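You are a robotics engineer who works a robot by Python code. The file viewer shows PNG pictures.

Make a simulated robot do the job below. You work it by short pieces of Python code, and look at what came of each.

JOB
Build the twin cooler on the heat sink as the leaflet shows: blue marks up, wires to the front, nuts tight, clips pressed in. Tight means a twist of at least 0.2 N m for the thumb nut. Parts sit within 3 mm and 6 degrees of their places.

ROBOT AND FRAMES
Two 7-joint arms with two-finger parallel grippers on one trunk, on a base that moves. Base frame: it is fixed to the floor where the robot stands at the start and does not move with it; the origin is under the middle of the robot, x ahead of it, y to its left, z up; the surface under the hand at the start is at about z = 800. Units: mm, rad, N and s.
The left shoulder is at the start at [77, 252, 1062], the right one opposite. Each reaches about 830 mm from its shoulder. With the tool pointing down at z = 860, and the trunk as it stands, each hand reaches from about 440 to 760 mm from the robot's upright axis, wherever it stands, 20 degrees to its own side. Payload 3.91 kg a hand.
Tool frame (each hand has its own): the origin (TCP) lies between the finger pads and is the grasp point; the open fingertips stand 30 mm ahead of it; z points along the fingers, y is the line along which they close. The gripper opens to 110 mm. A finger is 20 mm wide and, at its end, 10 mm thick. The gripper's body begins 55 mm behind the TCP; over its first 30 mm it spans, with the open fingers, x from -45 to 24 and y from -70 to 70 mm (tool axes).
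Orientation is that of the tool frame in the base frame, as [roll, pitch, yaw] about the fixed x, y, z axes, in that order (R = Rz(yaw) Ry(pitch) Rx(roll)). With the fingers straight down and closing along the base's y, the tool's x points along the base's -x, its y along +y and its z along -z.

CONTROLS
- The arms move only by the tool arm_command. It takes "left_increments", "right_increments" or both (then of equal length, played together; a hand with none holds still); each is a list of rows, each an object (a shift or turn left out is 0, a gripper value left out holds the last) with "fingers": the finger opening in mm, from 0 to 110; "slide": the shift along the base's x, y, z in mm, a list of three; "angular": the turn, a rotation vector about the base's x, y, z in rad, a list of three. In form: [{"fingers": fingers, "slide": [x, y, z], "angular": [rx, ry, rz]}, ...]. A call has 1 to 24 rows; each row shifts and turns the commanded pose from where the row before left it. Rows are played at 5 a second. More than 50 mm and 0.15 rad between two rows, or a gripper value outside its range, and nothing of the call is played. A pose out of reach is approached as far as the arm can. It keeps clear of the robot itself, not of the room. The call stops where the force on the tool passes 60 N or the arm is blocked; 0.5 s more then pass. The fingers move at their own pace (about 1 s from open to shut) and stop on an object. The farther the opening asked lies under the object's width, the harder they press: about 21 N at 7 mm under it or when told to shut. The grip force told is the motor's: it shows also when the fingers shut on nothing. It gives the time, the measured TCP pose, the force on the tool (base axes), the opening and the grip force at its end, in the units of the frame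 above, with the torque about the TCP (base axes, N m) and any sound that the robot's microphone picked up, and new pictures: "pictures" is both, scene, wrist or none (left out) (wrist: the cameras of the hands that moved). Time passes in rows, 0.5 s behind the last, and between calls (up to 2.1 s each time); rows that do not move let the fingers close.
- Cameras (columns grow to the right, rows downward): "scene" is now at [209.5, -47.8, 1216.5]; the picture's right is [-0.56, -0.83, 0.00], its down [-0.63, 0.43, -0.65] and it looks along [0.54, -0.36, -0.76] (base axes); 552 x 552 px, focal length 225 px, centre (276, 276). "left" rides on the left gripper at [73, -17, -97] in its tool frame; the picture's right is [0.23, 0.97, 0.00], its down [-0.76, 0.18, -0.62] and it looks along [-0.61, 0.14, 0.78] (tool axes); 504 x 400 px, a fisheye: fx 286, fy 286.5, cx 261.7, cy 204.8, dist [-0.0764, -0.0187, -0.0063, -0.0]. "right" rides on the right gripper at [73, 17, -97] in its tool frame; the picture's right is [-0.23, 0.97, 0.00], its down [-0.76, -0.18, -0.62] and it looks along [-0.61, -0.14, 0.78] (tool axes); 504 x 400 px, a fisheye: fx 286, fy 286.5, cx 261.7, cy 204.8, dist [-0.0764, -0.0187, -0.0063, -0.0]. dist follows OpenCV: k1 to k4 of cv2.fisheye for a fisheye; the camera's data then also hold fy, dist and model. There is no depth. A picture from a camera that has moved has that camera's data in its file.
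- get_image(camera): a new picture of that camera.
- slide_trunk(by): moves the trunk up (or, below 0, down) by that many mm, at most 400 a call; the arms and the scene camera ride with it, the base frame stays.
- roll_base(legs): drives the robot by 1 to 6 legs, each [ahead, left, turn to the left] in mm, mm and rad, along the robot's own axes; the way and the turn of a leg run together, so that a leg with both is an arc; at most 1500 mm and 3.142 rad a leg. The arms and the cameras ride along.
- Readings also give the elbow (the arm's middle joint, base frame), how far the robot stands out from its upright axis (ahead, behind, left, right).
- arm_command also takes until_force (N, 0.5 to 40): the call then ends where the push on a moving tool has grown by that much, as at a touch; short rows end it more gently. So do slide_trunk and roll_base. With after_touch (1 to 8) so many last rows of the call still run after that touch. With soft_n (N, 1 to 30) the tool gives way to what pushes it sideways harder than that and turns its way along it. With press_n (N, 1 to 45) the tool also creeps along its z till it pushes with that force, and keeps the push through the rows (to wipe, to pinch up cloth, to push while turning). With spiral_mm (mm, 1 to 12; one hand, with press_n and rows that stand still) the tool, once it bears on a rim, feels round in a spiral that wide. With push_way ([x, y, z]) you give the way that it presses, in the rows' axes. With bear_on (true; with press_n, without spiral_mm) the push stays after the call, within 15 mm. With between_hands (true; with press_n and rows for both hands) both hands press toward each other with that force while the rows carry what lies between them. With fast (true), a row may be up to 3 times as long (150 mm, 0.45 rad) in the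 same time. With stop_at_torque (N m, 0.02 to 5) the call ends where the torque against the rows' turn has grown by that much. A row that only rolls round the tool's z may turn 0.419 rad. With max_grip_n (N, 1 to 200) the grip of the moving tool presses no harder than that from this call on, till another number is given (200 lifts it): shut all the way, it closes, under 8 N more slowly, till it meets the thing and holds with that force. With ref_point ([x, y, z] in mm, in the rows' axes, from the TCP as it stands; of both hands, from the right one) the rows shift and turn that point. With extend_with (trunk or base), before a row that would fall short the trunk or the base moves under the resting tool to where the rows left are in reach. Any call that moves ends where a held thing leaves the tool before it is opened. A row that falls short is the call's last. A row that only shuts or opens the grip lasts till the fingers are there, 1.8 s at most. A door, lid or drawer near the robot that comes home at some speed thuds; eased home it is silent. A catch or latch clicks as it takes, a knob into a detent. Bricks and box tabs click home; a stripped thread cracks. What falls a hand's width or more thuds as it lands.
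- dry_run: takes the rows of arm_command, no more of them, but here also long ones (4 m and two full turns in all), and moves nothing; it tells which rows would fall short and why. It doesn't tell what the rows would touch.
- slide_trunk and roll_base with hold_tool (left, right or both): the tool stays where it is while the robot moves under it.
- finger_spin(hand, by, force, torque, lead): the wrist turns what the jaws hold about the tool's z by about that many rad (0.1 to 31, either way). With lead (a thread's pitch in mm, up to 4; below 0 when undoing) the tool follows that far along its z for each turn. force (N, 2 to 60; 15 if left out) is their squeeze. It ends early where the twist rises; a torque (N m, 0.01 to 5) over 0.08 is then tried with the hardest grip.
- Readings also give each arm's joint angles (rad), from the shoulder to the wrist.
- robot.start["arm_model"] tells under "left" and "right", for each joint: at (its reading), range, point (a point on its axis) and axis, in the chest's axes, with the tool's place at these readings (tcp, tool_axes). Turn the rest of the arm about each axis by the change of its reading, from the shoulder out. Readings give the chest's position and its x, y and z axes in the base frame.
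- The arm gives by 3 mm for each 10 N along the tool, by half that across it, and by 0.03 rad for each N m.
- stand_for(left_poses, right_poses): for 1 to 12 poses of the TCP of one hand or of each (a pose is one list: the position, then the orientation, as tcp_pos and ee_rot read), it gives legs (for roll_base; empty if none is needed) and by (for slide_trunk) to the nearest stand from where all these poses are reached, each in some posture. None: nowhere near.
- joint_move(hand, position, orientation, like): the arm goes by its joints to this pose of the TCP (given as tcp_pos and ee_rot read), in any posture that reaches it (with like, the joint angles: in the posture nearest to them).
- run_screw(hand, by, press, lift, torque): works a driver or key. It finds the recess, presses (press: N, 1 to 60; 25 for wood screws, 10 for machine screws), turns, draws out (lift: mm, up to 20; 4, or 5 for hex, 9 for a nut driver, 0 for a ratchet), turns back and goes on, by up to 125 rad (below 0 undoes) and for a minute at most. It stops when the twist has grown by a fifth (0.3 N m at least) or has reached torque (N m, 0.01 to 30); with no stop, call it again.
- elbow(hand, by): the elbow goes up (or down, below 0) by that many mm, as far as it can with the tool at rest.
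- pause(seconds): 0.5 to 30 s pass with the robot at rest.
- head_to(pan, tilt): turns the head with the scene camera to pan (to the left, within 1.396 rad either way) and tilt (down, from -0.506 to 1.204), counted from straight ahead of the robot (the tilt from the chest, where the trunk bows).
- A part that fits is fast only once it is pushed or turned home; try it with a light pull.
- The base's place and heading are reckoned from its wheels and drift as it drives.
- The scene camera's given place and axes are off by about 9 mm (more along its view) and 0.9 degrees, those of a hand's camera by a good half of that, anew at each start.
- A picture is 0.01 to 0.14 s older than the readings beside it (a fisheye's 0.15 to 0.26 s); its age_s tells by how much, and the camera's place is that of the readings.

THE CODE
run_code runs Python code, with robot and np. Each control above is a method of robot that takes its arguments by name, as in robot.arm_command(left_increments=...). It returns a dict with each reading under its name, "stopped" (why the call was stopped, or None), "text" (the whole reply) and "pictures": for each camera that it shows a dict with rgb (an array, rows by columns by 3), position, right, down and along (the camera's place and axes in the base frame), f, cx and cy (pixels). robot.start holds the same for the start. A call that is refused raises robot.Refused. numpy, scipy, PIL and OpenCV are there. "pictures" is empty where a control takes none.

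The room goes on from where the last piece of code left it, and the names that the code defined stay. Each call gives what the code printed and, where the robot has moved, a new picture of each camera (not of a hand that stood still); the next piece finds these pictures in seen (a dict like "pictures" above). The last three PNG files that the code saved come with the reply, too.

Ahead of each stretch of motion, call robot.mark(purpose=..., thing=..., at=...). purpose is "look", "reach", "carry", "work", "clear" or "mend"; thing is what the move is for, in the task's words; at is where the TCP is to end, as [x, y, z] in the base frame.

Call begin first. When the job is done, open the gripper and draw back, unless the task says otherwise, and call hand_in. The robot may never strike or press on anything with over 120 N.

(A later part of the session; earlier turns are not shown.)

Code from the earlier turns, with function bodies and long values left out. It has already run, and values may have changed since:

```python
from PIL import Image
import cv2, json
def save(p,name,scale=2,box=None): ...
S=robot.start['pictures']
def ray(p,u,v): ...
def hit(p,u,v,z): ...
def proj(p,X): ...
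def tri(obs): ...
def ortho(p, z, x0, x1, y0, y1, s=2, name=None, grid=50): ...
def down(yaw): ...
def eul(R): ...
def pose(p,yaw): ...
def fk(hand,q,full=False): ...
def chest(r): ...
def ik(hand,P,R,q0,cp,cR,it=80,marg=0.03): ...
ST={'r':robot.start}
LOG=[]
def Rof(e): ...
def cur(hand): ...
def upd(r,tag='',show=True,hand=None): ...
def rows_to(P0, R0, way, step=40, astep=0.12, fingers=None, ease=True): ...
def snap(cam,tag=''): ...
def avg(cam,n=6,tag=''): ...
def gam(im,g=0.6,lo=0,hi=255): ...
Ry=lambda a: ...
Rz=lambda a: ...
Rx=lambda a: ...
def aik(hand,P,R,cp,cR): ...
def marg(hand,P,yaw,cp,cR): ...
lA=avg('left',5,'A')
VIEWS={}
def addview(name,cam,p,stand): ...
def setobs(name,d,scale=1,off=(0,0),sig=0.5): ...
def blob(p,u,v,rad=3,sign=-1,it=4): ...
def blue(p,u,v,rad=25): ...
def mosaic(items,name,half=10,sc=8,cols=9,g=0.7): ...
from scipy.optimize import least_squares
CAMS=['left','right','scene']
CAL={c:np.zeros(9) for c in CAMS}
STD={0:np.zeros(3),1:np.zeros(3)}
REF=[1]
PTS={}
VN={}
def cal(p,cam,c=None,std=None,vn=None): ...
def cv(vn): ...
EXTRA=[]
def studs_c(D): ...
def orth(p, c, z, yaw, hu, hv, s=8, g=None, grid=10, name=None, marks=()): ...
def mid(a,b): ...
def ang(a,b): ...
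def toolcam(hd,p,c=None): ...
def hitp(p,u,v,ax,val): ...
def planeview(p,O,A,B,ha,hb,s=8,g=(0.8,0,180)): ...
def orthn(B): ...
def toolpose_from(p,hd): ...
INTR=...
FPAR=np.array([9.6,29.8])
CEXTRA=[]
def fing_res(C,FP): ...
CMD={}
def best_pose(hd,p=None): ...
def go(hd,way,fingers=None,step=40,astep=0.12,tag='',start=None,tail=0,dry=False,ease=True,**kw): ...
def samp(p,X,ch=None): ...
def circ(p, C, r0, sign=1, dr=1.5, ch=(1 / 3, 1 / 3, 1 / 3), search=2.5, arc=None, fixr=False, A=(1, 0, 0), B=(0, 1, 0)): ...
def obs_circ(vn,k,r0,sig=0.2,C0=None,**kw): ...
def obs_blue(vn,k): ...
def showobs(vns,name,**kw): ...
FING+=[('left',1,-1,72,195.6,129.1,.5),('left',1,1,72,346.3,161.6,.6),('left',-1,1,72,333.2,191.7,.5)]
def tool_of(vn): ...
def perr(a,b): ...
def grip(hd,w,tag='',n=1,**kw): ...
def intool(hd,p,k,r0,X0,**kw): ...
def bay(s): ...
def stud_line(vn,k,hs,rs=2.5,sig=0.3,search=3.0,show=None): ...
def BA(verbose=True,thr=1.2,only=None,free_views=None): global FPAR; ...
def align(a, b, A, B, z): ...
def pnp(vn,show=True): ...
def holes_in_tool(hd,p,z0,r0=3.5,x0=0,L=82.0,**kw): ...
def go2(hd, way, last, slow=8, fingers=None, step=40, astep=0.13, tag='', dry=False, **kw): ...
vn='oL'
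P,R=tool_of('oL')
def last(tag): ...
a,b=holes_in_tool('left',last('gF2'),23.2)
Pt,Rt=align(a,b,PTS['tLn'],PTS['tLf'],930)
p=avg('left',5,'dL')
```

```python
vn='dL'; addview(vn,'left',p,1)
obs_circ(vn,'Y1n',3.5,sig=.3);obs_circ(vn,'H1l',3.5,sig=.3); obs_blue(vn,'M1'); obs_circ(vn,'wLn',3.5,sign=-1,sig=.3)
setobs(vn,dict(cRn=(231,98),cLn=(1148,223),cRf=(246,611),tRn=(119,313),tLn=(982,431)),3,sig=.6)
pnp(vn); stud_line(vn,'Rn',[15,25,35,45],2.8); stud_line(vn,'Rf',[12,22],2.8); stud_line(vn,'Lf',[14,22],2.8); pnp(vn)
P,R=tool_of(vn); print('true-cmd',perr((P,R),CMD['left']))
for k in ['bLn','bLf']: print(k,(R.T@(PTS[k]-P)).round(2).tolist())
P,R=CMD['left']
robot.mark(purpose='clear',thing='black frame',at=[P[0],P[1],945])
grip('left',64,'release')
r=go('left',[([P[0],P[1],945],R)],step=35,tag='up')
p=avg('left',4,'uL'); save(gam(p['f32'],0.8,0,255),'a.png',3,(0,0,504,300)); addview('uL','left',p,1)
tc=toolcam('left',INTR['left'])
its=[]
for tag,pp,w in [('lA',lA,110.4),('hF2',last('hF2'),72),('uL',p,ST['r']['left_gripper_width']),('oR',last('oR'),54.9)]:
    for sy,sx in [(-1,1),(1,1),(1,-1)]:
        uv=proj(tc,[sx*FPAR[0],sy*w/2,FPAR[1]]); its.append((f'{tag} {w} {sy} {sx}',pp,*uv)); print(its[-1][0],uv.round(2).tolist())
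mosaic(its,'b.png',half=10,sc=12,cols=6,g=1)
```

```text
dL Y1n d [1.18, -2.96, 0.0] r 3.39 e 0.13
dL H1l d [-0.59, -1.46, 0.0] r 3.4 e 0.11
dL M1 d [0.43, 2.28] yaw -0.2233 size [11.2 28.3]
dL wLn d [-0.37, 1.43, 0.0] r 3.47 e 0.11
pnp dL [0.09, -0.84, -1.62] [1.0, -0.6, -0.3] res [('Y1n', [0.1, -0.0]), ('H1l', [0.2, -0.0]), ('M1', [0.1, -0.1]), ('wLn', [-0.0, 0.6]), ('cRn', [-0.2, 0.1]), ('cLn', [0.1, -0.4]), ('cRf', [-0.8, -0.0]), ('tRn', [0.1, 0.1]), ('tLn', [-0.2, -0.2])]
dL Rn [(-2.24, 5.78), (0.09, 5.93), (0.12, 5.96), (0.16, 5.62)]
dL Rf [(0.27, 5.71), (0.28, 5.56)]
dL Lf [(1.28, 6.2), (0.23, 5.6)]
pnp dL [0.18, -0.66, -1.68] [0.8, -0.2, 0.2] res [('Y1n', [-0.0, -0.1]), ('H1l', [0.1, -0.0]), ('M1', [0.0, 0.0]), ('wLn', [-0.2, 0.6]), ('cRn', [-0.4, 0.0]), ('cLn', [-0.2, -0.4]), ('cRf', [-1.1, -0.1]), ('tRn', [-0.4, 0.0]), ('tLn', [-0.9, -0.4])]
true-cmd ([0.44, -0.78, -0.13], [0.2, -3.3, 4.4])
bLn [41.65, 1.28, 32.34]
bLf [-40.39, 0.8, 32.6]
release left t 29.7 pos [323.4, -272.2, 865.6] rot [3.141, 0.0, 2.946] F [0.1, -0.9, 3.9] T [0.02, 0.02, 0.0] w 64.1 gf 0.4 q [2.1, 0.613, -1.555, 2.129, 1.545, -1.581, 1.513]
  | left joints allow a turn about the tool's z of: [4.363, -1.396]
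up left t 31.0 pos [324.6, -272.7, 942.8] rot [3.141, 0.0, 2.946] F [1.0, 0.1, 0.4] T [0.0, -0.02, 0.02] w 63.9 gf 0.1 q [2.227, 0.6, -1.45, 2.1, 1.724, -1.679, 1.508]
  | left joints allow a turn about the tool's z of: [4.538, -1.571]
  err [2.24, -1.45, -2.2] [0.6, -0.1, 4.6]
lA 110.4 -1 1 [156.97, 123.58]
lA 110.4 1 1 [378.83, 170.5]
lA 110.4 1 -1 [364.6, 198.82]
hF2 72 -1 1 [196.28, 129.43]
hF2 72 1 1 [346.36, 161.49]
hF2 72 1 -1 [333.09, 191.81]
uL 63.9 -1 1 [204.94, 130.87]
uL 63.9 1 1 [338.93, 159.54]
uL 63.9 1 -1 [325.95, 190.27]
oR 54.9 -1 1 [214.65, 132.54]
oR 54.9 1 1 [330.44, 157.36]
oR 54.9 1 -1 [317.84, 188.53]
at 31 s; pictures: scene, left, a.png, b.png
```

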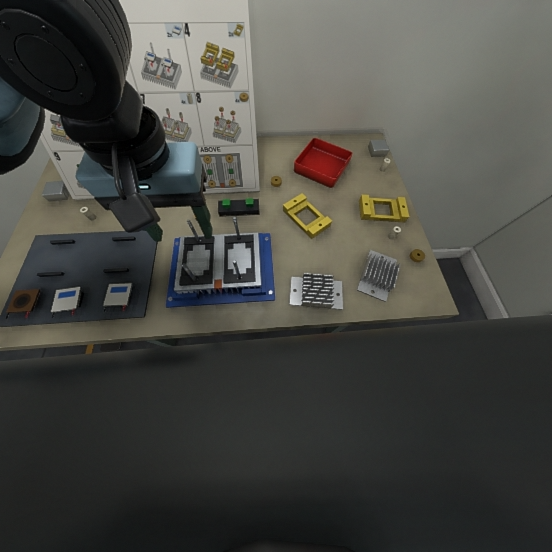

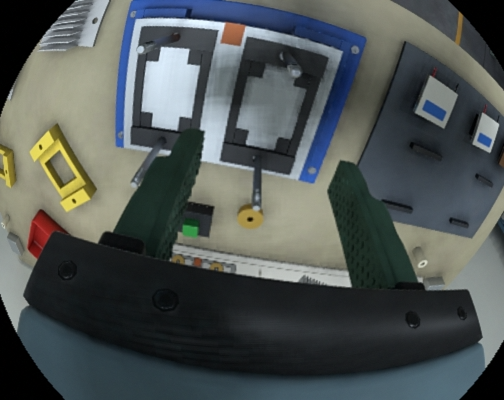

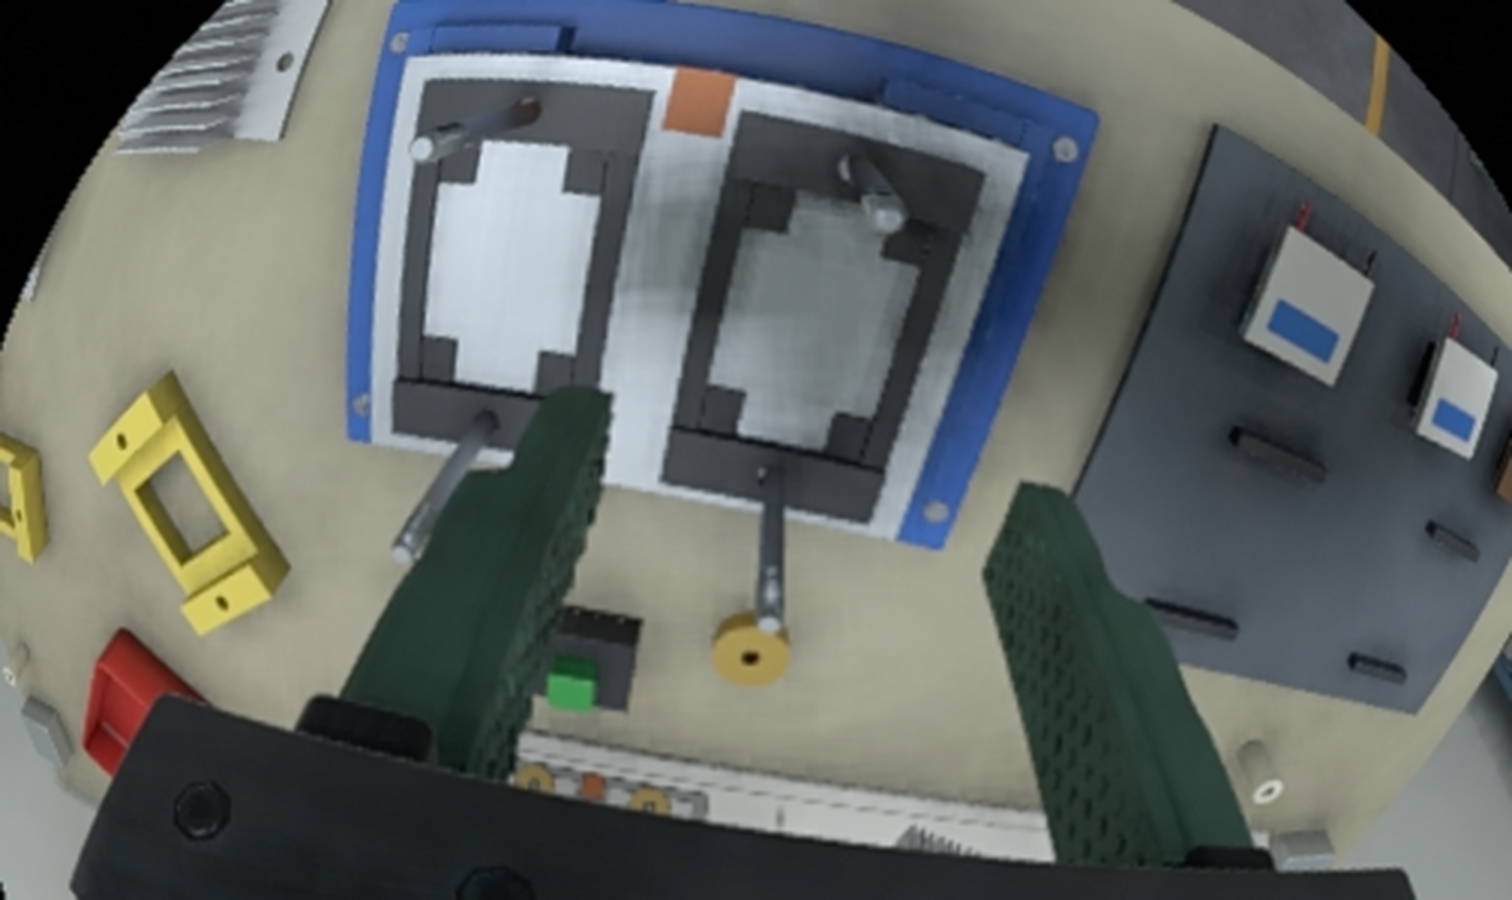

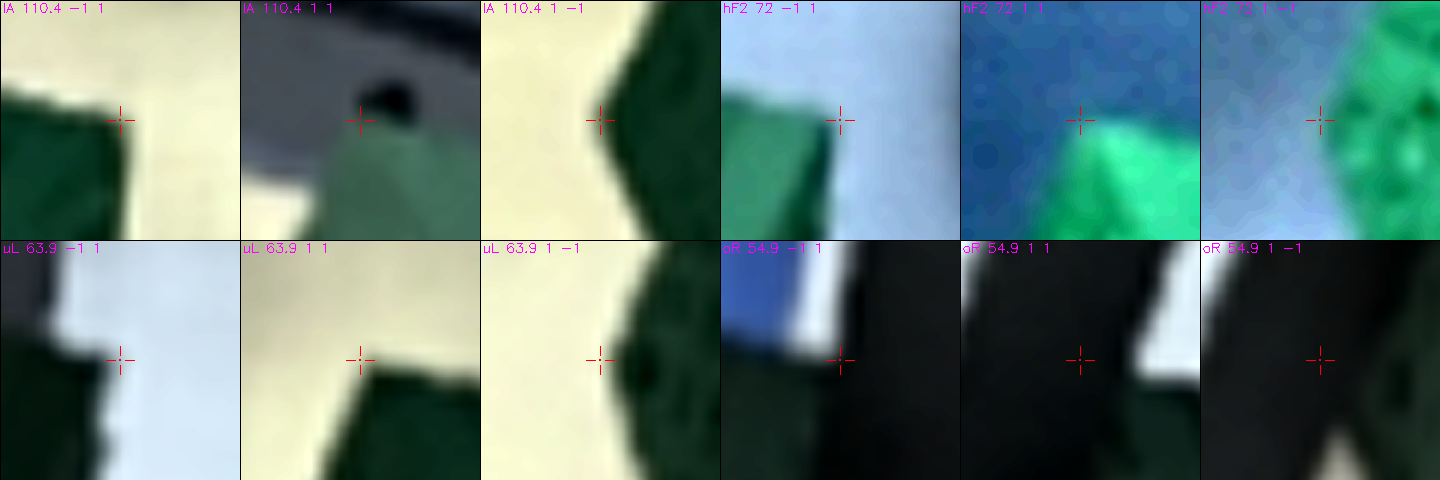

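```python
FING[:]=[f for f in FING if f[0]=='right']
FING+=[('left',1,-1,110.2,157.77,123.23,.3),('left',1,1,110.2,378.25,170.4,.6),('left',-1,1,110.2,363.85,198.62,.35),
('left',1,-1,72,195.88,128.78,.3),('left',1,1,72,346.76,161.39,.4),('left',-1,1,72,333.29,192.11,.4),
('left',1,-1,64,204.09,130.27,.3),('left',1,1,64,339.78,159.44,.3),('left',-1,1,64,326.65,190.57,.35)]
HELD=[]
for tg,z0 in [('gF1',23.7),('gF2',23.2)]:
    a_,b_=holes_in_tool('left',last(tg),z0); tc=toolcam('left',INTR['left']); HELD.append(('left',proj(tc,a_),proj(tc,b_)))
FPAR=np.array([9.5,30.3,1.0])
def fing_res(C,FP):
    o=[(FP[0]-9.6)/0.5,(FP[1]-30)/1.0,(FP[2]-0.5)/1.0]
    tcs={hd:toolcam(hd,INTR[hd],C[hd]) for hd in ['left','right']}
    for hd,sx,sy,w,u,v,sg in FING: o+=list((proj(tcs[hd],[sx*FP[0],sy*(w/2+FP[2]),FP[1]])-[u,v])/sg)
    for hd,ua,ub in HELD:
        tc=tcs[hd]; A_=hitp(tc,*ua,2,24); B_=hitp(tc,*ub,2,24); s=82/np.linalg.norm(A_-B_); o.append((tc['position'][1]+((A_+B_)[1]/2-tc['position'][1])*s)/0.2)
    return np.array(o)
CEXTRA[:]=[fing_res]
TOUCH=[('dL','bLn',29.9)]
import inspect
def BA(verbose=True,thr=1.2,only=None):
    global FPAR
    nf=len(FPAR)
    names=sorted({k for V in VIEWS.values() for k in V['obs']}); names=[k for k in names if sum(k in V['obs'] for V in VIEWS.values())>=2]
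    for k in names:
        if k not in PTS: PTS[k]=tri([(cv(vn),*V['obs'][k][:2]) for vn,V in VIEWS.items() if k in V['obs']])[0]
    vns=list(VIEWS); sts=[s for s in STD if s not in REF]; idx={k:i for i,k in enumerate(names)}
    x0=np.r_[np.concatenate([CAL[c] for c in CAMS]),np.concatenate([STD[s] for s in sts]),np.concatenate([VN.get(v,np.zeros(6)) for v in vns]),np.concatenate([PTS[k] for k in names]),FPAR]
    o1=27; o2=o1+3*len(sts); o3=o2+6*len(vns)
    sg=np.r_[[3.5,3.5,6,.007,.007,.007,.001,.5,.5]*2,[5,5,8,.01,.01,.012,.001,.5,.5],[8,8,.015]*len(sts),[.9,.9,.9,.0015,.0015,.0015]*len(vns)]
    pre={}
    for vn in vns:
        ks=[k for k in VIEWS[vn]['obs'] if k in idx]; ln=VIEWS[vn].get('lines',{}); q=cv(vn); B=np.array([q['right'],q['down'],q['along']])
        pre[vn]=(ks,np.array([idx[k] for k in ks],int),np.array([VIEWS[vn]['obs'][k] for k in ks]).reshape(-1,3),list(ln),np.array([idx['b'+k[0]] for k in ln],int),np.array([idx['t'+k[0]] for k in ln],int),np.array([B@ray(q,*v[:2]) for v in ln.values()]),np.array([v[2] for v in ln.values()]))
    cache={}; c2={}; c3={}
    rob=lambda e:np.sign(e)*np.sqrt(2*4*(np.sqrt(1+e*e/4)-1))
    def res(x,split=False):
        Pn=x[o3:-nf].reshape(-1,3); out=[x[:o3]/sg]; d={}; qs={}
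        for j,vn in enumerate(vns):
            V=VIEWS[vn]; ks,ii,ob,lk,lb,lt,lr,ls=pre[vn]
            if not len(ks): continue
            ci=CAMS.index(V['cam']); s=V['stand']; st=x[o1+3*sts.index(s):][:3] if s in sts else None
            key=(vn,x[9*ci:9*ci+9].tobytes(),None if st is None else st.tobytes(),x[o2+6*j:o2+6*j+6].tobytes())
            if key not in cache: cache[key]=cal(V['p'],V['cam'],x[9*ci:9*ci+9].copy(),st,x[o2+6*j:o2+6*j+6])
            qs[vn]=cache[key]; k2=(key,Pn[ii].tobytes(),Pn[lb].tobytes(),Pn[lt].tobytes())
            if k2 not in c2:
                q=cache[key]; e=proj(q,Pn[ii])-ob[:,:2]; el=np.zeros(0)
                if len(lk):
                    n=np.cross(Pn[lb]-q['position'],Pn[lt]-q['position']); n/=np.linalg.norm(n,axis=1)[:,None]
                    el=(n*(lr@np.array([q['right'],q['down'],q['along']]))).sum(1)*q['f']
                c2[k2]=(e,el,np.r_[rob((e/ob[:,2:]).ravel()),rob(el/ls) if len(lk) else []])
            e,el,rr=c2[k2]; d[vn]=(ks,e,lk,el); out.append(rr)
        D={k:Pn[i] for k,i in idx.items()}
        for f in EXTRA: out.append(np.atleast_1d(f(D)))
        k3=(x[:27].tobytes(),x[-nf:].tobytes())
        if k3 not in c3: c3[k3]=(np.concatenate([np.atleast_1d(f({c:x[9*i:9*i+9] for i,c in enumerate(CAMS)},x[-nf:])) for f in CEXTRA]),{hd:toolcam(hd,INTR[hd],x[9*i:9*i+9].copy()) for i,hd in enumerate(CAMS[:2])})
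        out.append(c3[k3][0])
        for vn,k,zt in TOUCH:
            q=qs[vn]; tc=c3[k3][1][VIEWS[vn]['cam']]; R=np.array([q['right'],q['down'],q['along']]).T@np.array([tc['right'],tc['down'],tc['along']]); P=q['position']-R@tc['position']
            out.append([(P[2]-D[k][2]-zt)/0.3])
        return d if split else np.concatenate(out)
    so=least_squares(res,x0,x_scale=np.r_[sg,np.ones(3*len(names)+nf)],method='lm',max_nfev=12*len(x0),xtol=1e-6,ftol=1e-5); x=so.x
    for i,c in enumerate(CAMS): CAL[c]=x[9*i:9*i+9]
    for i,s in enumerate(sts): STD[s]=x[o1+3*i:o1+3*i+3]
    for j,vn in enumerate(vns): VN[vn]=x[o2+6*j:o2+6*j+6]
    for k,i in idx.items(): PTS[k]=x[o3+3*i:o3+3*i+3]
    FPAR=x[-nf:]
    C=np.linalg.pinv(so.jac.T@so.jac); sd=np.sqrt(np.diag(C))
    if verbose:
        print('cost',round(so.cost*2,1),'dof',len(so.fun)-len(x),'FP',FPAR.round(2).tolist())
        for i,c in enumerate(CAMS[:2]): print(c,np.round(CAL[c][:3],2).tolist(),'mrad',np.round(CAL[c][3:7]*1e3,1).tolist(),CAL[c][7:].round(1).tolist(),'sd',sd[9*i:9*i+3].round(2).tolist(),'in tool',toolcam(c,INTR[c])['position'].round(2).tolist())
        for vn,(ks,e,lk,el) in res(x,True).items():
            if only is None or vn in only: print(vn,'rms',round(float(np.sqrt((e**2).mean())),2),'vn',np.round(VN[vn][:3],2).tolist(),np.round(VN[vn][3:]*1e3,1).tolist(),[(k,np.round(a,1).tolist()) for k,a in zip(ks,e) if np.hypot(*a)>thr],'lines',el.round(1).tolist())
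    return {k:sd[o3+3*i:o3+3*i+3] for k,i in idx.items()}
for k in [('Rn',15),('Lf',14)]: VIEWS['dL']['lines'].pop(k,None)
vn='uL'
obs_circ(vn,'Y1n',3.5);obs_circ(vn,'H1l',3.5); obs_blue(vn,'M1'); obs_blue(vn,'M2'); obs_circ(vn,'wLn',3.5,sign=-1,sig=.2); obs_circ(vn,'wLf',3.5,sign=-1,sig=.3); obs_circ(vn,'V2',7.3,sign=-1,sig=.3); obs_circ(vn,'Y1f',3.5,sig=.3); obs_circ(vn,'N1',2.9,sig=.3)
pnp(vn); obs_circ(vn,'tLf',2,sign=-1,sig=.4,dr=.6,search=1); obs_circ(vn,'tRn',2,sign=-1,sig=.4,dr=.6,search=1); stud_line(vn,'Lf',[15,25,35,45],2.8)
setobs(vn,dict(cRn=(407,57),cLn=(1029,153),cRf=(371,443),cLf=(896,541)),3,sig=.6)
old=PTS['bLn'].copy()
sd=BA(only=['uL','dL']); print(fing_res(CAL,FPAR)); print('shift',PTS['bLn']-old)
for k in ['M1','M2','bLf','bLn','bRf','bRn','tLf','H1l','N1','Kfr']: print(k,PTS[k],sd[k])
print('true-cmd',perr(tool_of('uL'),CMD['left']))
```

```text
holes in tool [40.15, 0.28, 23.57] [-41.85, 0.48, 23.57] r 3.61 3.44 e 0.03 0.1
holes in tool [41.0, 0.43, 23.23] [-41.0, 0.31, 23.23] r 3.6 3.45 e 0.04 0.16
uL Y1n d [2.42, -2.12, 0.0] r 3.38 e 0.13
uL H1l d [1.32, -1.46, 0.0] r 3.55 e 0.05
uL M1 d [2.1, 1.44] yaw -0.2228 size [11.  28.2]
uL M2 d [2.42, 2.74] yaw -0.1012 size [11.1 27.8]
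uL wLn d [1.29, 0.47, 0.0] r 3.51 e 0.09
uL wLf d [3.23, 1.19, 0.0] r 3.48 e 0.14
uL V2 d [4.56, 2.69, 0.0] r 7.87 e 0.21
uL Y1f d [2.98, -1.87, 0.0] r 3.21 e 0.18
uL N1 d [3.44, -0.36, 0.0] r 2.91 e 0.12
pnp uL [-1.29, 0.41, -2.05] [-1.2, 0.9, -0.3] res [('Y1n', [-0.1, -0.0]), ('H1l', [0.1, -0.0]), ('M1', [0.1, -0.1]), ('M2', [0.0, -0.2]), ('wLn', [0.1, 0.4]), ('wLf', [-0.8, -0.4]), ('V2', [-0.0, 0.0]), ('Y1f', [-0.1, 0.1]), ('N1', [0.2, 0.0])]
uL tLf d [0.56, -0.29, 0.0] r 1.98 e 0.1
uL tRn d [0.17, -0.3, 0.0] r 1.97 e 0.08
uL Lf [(2.04, 5.88), (0.34, 5.25), (0.36, 5.55), (0.24, 5.39)]
cost 261.3 dof 517 FP [9.65, 29.99, 1.12]
left [-2.45, 0.4, 10.18] mrad [0.9, -4.8, -1.3, 0.0] [0.5, -0.0] sd [0.16, 0.37, 0.42] in tool [65.66, -18.27, -88.99]
right [2.01, -1.42, -5.12] mrad [10.8, -0.7, 9.4, -0.8] [0.0, 0.0] sd [0.37, 0.52, 0.64] in tool [76.43, 20.34, -99.82]
dL rms 0.23 vn [0.35, -0.7, -1.23] [0.9, 0.0, 0.1] [] lines [-0.1, 0.0, 0.1, 0.1, 0.1, -0.0]
uL rms 0.18 vn [-1.33, 0.77, -1.85] [-1.6, 0.4, -0.3] [] lines [2.4, 0.0, 0.0, -0.1]
[ 0.1 -0.   0.6  0.7 -0.2  0.4  0.3 -0.5 -0.6 -0.6 -0.4 -0.5 -0.1  0.3 -0.4  0.4  0.6 -0.2  0.4  0.3 -0.1  0.3 -0.3  0.2  0.1 -0.2  0.1 -0.3 -0.2
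 -0.1 -0.2]
shift [-1.4 -0.1  3. ]
M1 [ 309.3 -124.2  820.6] [0.5 0.4 0.6]
M2 [323.9 -36.8 820.6] [0.5 0.5 0.6]
bLf [ 361.2 -279.2  836.4] [0.5 0.3 0.4]
bLn [ 280.9 -262.8  836.4] [0.4 0.3 0.4]
bRf [ 346.  -353.8  836.4] [0.5 0.3 0.4]
bRn [ 265.7 -337.3  836.4] [0.4 0.3 0.4]
tLf [ 361.2 -279.2  900.5] [0.5 0.3 0.5]
H1l [ 229.1 -432.   804.4] [0.5 0.4 0.7]
N1 [ 447.4 -286.1  813.6] [0.6 0.3 0.6]
Kfr [ 438.  -194.7  804.4] [0.9 0.6 1.2]
true-cmd ([1.07, -1.8, -3.33], [-2.5, -1.7, 4.2])
at 31 s; pictures: none, as the robot has not moved
```

```python
VIEWS['uL']['lines'].pop(('Lf',15),None)
HB=float(np.arctan2(*(PTS['bLf']-PTS['bLn']+PTS['bRf']-PTS['bRn'])[[1,0]])); ZS=PTS['bLn'][2]; print(HB,ZS)
def uvax(y): return np.array([np.cos(y),np.sin(y),0]),np.array([-np.sin(y),np.cos(y),0])
def edge(q,X0,along,normal,half,dr=2.0,ch=None,sign=0,n=21):
    # offset along normal of a straight edge near X0; returns offsets at both ends' fit (c, slope)
    s=np.arange(-dr,dr+.001,0.04); t=np.linspace(-half,half,n)
    G=samp(q,np.array(X0)+t[:,None,None]*along+s[None,:,None]*normal); G=cv2.GaussianBlur(G,(15,1),3); dG=np.gradient(G,axis=1)
    dG=np.linalg.norm(dG,axis=2) if ch is None else (dG@np.array(ch))*(sign or 1)
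    if ch is not None and sign==0: dG=np.abs(dG)
    i0=dG.mean(0)[4:-4].argmax()+4; m=np.abs(s-s[i0])<0.9; pk=[]
    for g in dG: w=np.clip(g[m]-0.5*g[m].max(),1e-9,None); pk.append((w*s[m]).sum()/w.sum())
    x=least_squares(lambda x:x[0]+x[1]*t-pk,[np.median(pk),0],loss='cauchy',f_scale=.1).x
    return x
def pocket(vn,s,z=2.5):
    q=cv(vn); c=bay(s)+[0,0,z]; u,v=uvax(HB); o={}
    o['L']=edge(q,c+20.7*v,u,v,15); o['R']=edge(q,c-20.7*v,u,v,15)
    for nm,su,sv in [('nl',-1,1),('nr',-1,-1),('fl',1,1),('fr',1,-1)]: o[nm]=edge(q,c+su*20.7*u+sv*16*v,v,u,3)
    print(vn,s,{k:(round(float(x[0]),2),round(float(x[1]),3)) for k,x in o.items()})
for vn,s in [('uL','L'),('uL','R'),('dL','R'),('oL','R'),('uR','R')]: pocket(vn,s)
Image.fromarray(np.hstack([orth(cv(vn),bay(s),ZS+2.5,HB,52,32,8,(0.8,10,220)) for vn,s in [('uL','L'),('dL','R'),('uR','R')]])).save('a.png')
ims=[]
for vn,k,y in [('lA','M1',-0.22),('uL','M1',-0.22),('lA','M2',-0.102)]:
    u,v=uvax(y); ims.append(orth(cv(vn),PTS[k]-10*u,PTS[k][2],y,36,30,8,(0.7,10,230)))
Image.fromarray(np.hstack(ims)).save('b.png')
ims=[]
for vn,k,y in [('dL','M1',-0.22),('dR','M1',-0.22),('gF1','M2',-0.102),('uL','M2',-0.102)]:
    u,v=uvax(y); O=(PTS[k]-10*u-20*v)*[1,1,0]; ims.append(planeview(cv(vn),O,u,[0,0,-1],(-36,30),(-828,-800),12,(0.7,5,220)))
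Image.fromarray(np.vstack([np.hstack(ims[:2]),np.hstack(ims[2:])])).save('c.png')
```

```text
-0.2020644676421572 836.4095554377824
uL L {'L': (-0.65, 0.004), 'R': (-0.69, 0.002), 'nl': (0.28, -0.019), 'nr': (0.42, 0.015), 'fl': (0.04, 0.005), 'fr': (0.03, 0.034)}
uL R {'L': (0.24, 0.003), 'R': (0.64, 0.004), 'nl': (-0.94, 0.035), 'nr': (-0.77, 0.024), 'fl': (-1.1, -0.0), 'fr': (-1.08, -0.03)}
dL R {'L': (0.11, -0.006), 'R': (1.04, 0.002), 'nl': (-1.03, 0.003), 'nr': (-0.85, -0.017), 'fl': (-1.59, 0.013), 'fr': (-1.56, -0.024)}
oL R {'L': (0.24, 0.007), 'R': (0.61, 0.002), 'nl': (-1.05, -0.05), 'nr': (-0.87, -0.018), 'fl': (-1.28, -0.016), 'fr': (-1.19, 0.06)}
uR R {'L': (-0.1, 0.006), 'R': (-0.16, 0.003), 'nl': (-1.12, 0.009), 'nr': (-1.04, 0.014), 'fl': (-1.28, 0.027), 'fr': (-1.36, -0.083)}
at 31 s; pictures: a.png, b.png, c.png
```

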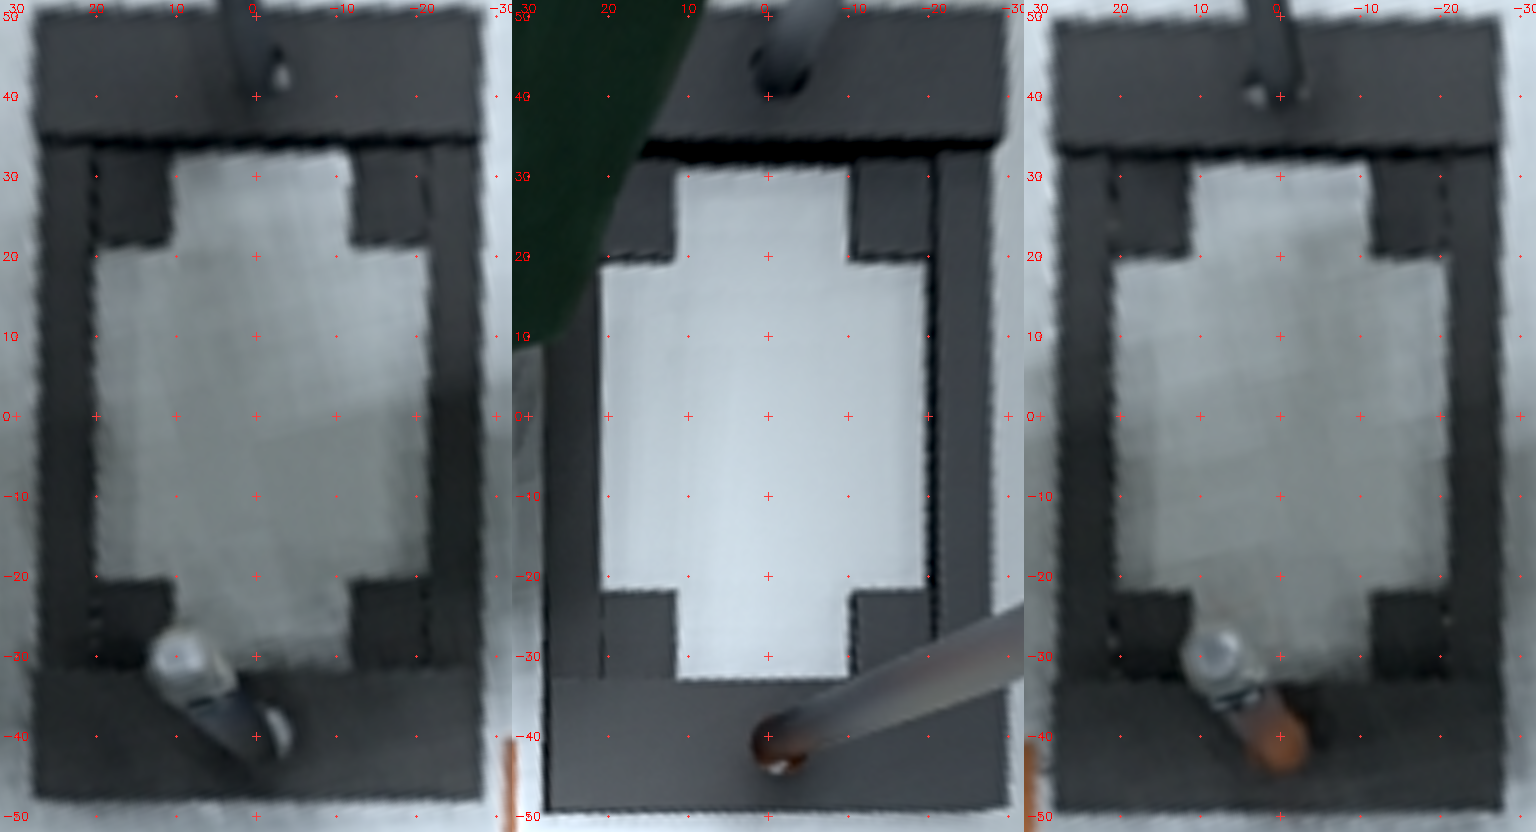

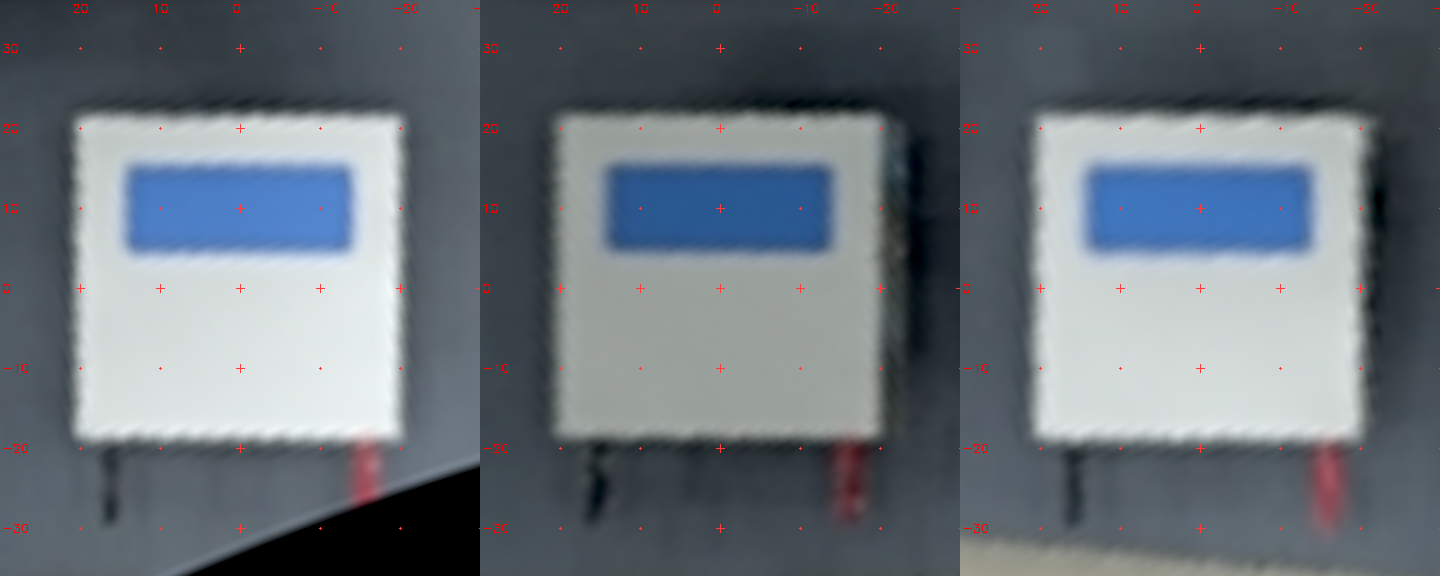

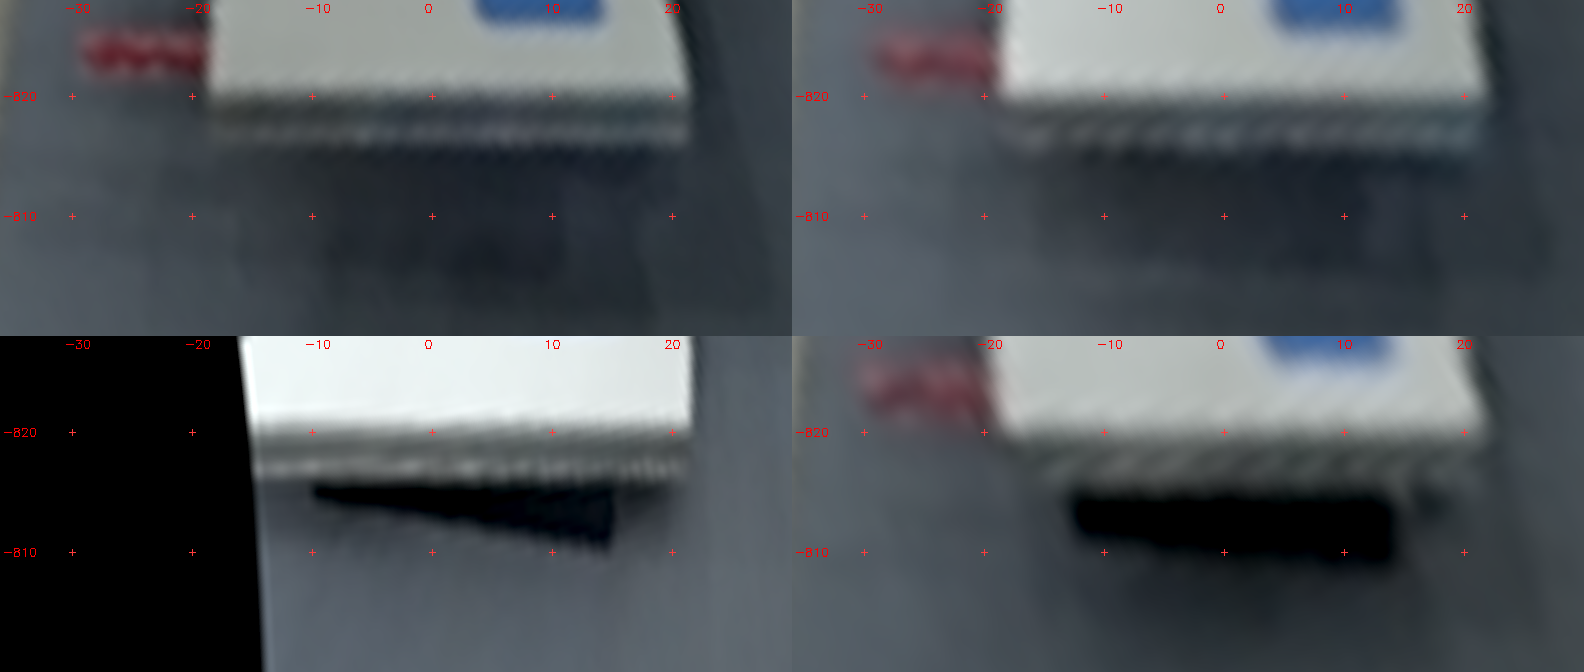

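```python
def intoolcam(q,P,R):
    o=dict(q); o['position']=R.T@(q['position']-P)
    for k in ['right','down','along']: o[k]=R.T@q[k]
    return o
P0,R0=tool_of('l0'); s0=intoolcam(cal(S['scene'],'scene',None,STD[0],VN['s0']),P0,R0); print(s0['position'])
P1,R1=tool_of('lA'); s1=intoolcam(cv('sA'),P1,R1); print(s1['position'])
tc=toolcam('left',lA)
Image.fromarray(np.hstack([planeview(s0,[10,0,0],[0,1,0],[0,0,1],(45,85),(-65,42),g=(0.6,0,150)),planeview(s0,[10,0,0],[0,1,0],[0,0,1],(-85,-45),(-65,42),g=(0.6,0,150)),planeview(tc,[10,0,0],[0,1,0],[0,0,1],(45,85),(-65,42)),planeview(tc,[10,0,0],[0,1,0],[0,0,1],(-85,-45),(-65,42)),planeview(s1,[0,-65,0],[1,0,0],[0,0,1],(-20,30),(-65,42),g=(0.6,0,150))])).save('a.png')
save(gam(S['scene']['rgb'],0.6,0,170),'b.png',5,(30,170,290,340))
```

```text
[ 152.5   18.2 -148.5]
[ 227.8 -240.7 -192.6]
at 31 s; pictures: a.png, b.png
```

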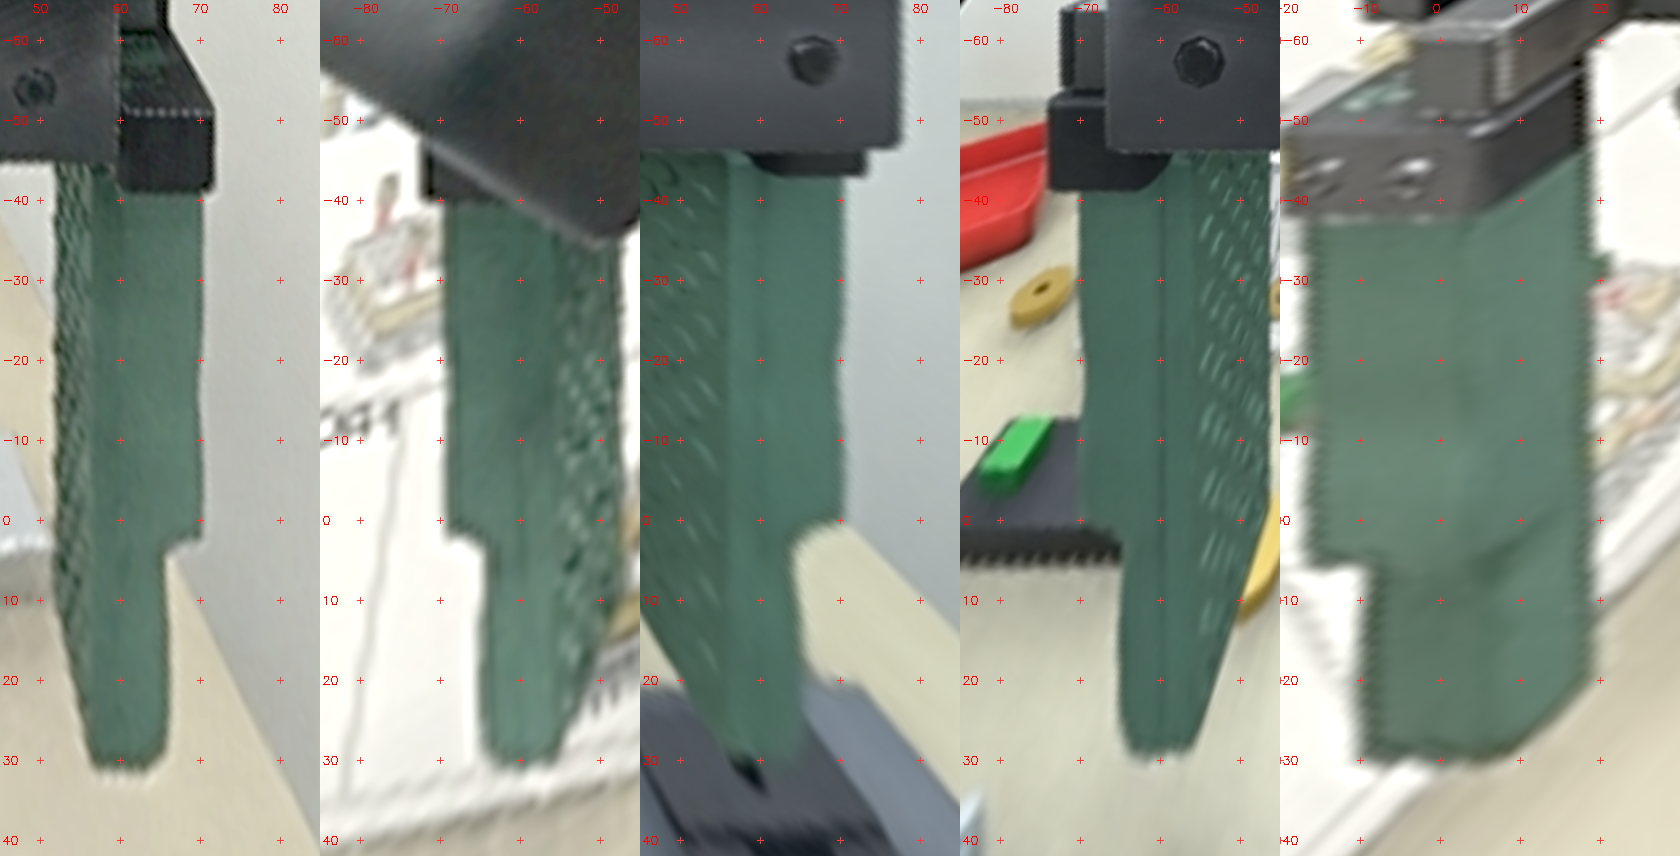

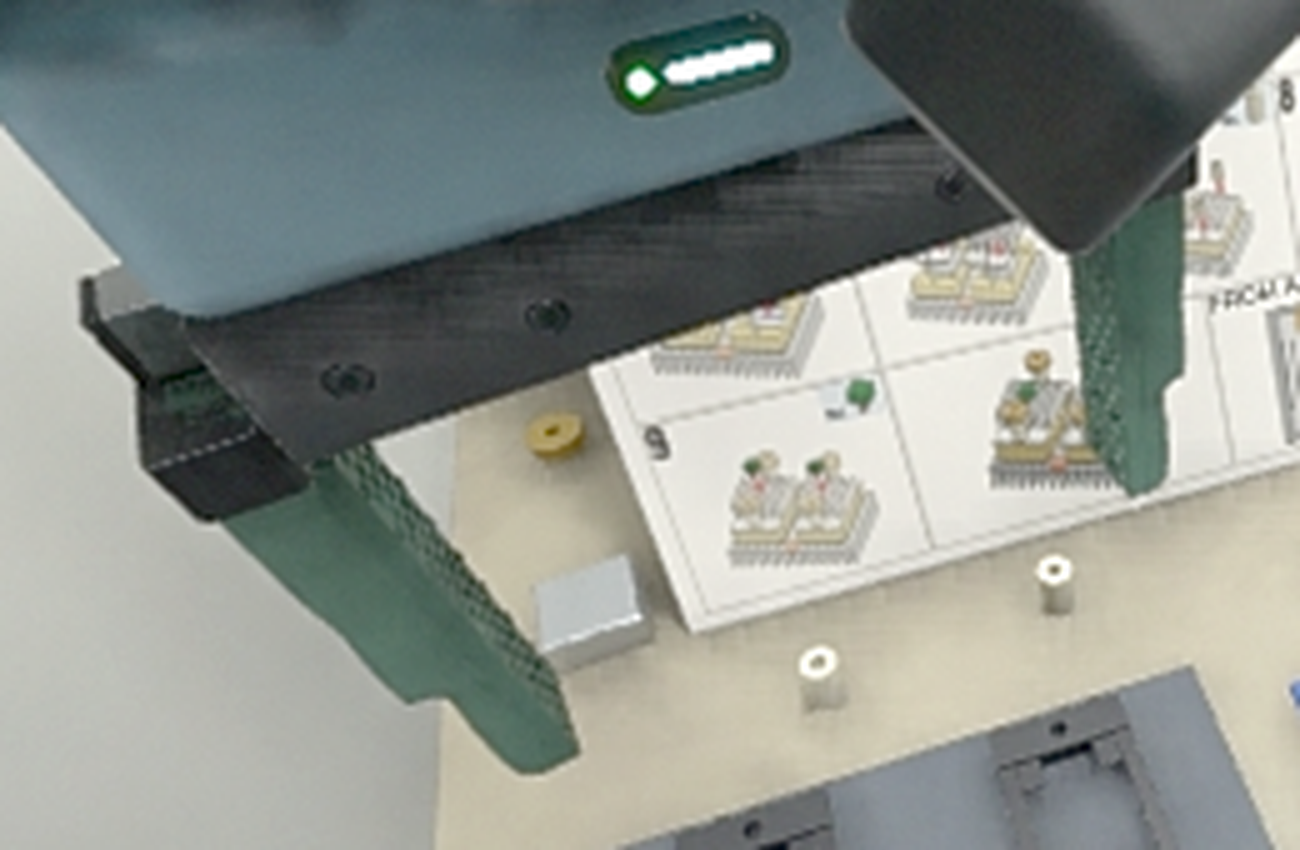

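```python
def module(q,C,y,z=None,tag=''):
    # refine centre and yaw of the module top from its edges; C: centre guess
    C=np.array(C,float)
    for it in range(2):
        u,v=uvax(y); f=edge(q,C+20*u,v,u,14,2.5,(1,1,1),-1); n=edge(q,C-20*u,v,u,10,2.5,(1,1,1),1); l=edge(q,C+20*v,u,v,14,2.5,(1,1,1),-1); r_=edge(q,C-20*v,u,v,14,2.5,(1,1,1),1)
        C=C+u*(f[0]+n[0])/2+v*(l[0]+r_[0])/2; dy=np.mean([-f[1],l[1],r_[1]]); y=y+dy
    print(tag,'module',C.round(2).tolist(),'yaw',round(y,4),'size',round(40+f[0]-n[0],2),round(40+l[0]-r_[0],2),'slopes',np.round([f[1],n[1],l[1],r_[1]],3).tolist()); return C,y
ZM=PTS['M1'][2]-0.15
u,v=uvax(-0.22); C1,y1=module(cv('lA'),PTS['M1']-8.7*u-[0,0,.15],-0.22); module(cv('uL'),C1,y1)
u,v=uvax(-0.102); C2,y2=module(cv('lA'),PTS['M2']-8.7*u-[0,0,.15],-0.102)
P,R=CMD['left']; CMD['left']=(P+[0.4,-0.6,-1],R)
robot.mark(purpose='reach',thing='cooling module',at=[C1[0],C1[1],847.4])
go2('left',[([P[0]-5,P[1]+75,945],down(y1)),([C1[0],C1[1],905],down(y1)),([C1[0],C1[1],876],down(y1))],([C1[0],C1[1],860],down(y1)),fingers=54,step=45,tag='toM1')
p=avg('left',5,'hM1'); vn='hM1'; addview(vn,'left',p,1); save(gam(p['f32'],0.8,0,255),'a.png',3,(0,0,504,300))
```

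```text
module [300.81, -122.05, 820.49] yaw -0.2182 size 40.27 40.28 slopes [-0.005, 0.008, -0.001, -0.003]
 module [300.97, -122.08, 820.49] yaw -0.2211 size 40.19 40.24 slopes [-0.001, 0.004, -0.001, -0.002]
 module [315.22, -35.62, 820.5] yaw -0.1052 size 40.36 40.51 slopes [0.003, -0.001, -0.001, 0.002]
toM1 left t 33.0 pos [301.6, -122.4, 859.6] rot [3.141, 0.001, 2.931] F [0.5, -0.1, -0.2] T [-0.03, -0.02, -0.02] w 53.8 gf 0.1 q [2.042, 1.134, -1.515, 2.409, 1.522, -1.58, 1.253]
  | left joints allow a turn about the tool's z of: [4.189, -1.745]
  err ([0.79, -0.35, -0.4], [0.4, -1.1, 7.7])
at 33 s; pictures: scene, left, a.png
```

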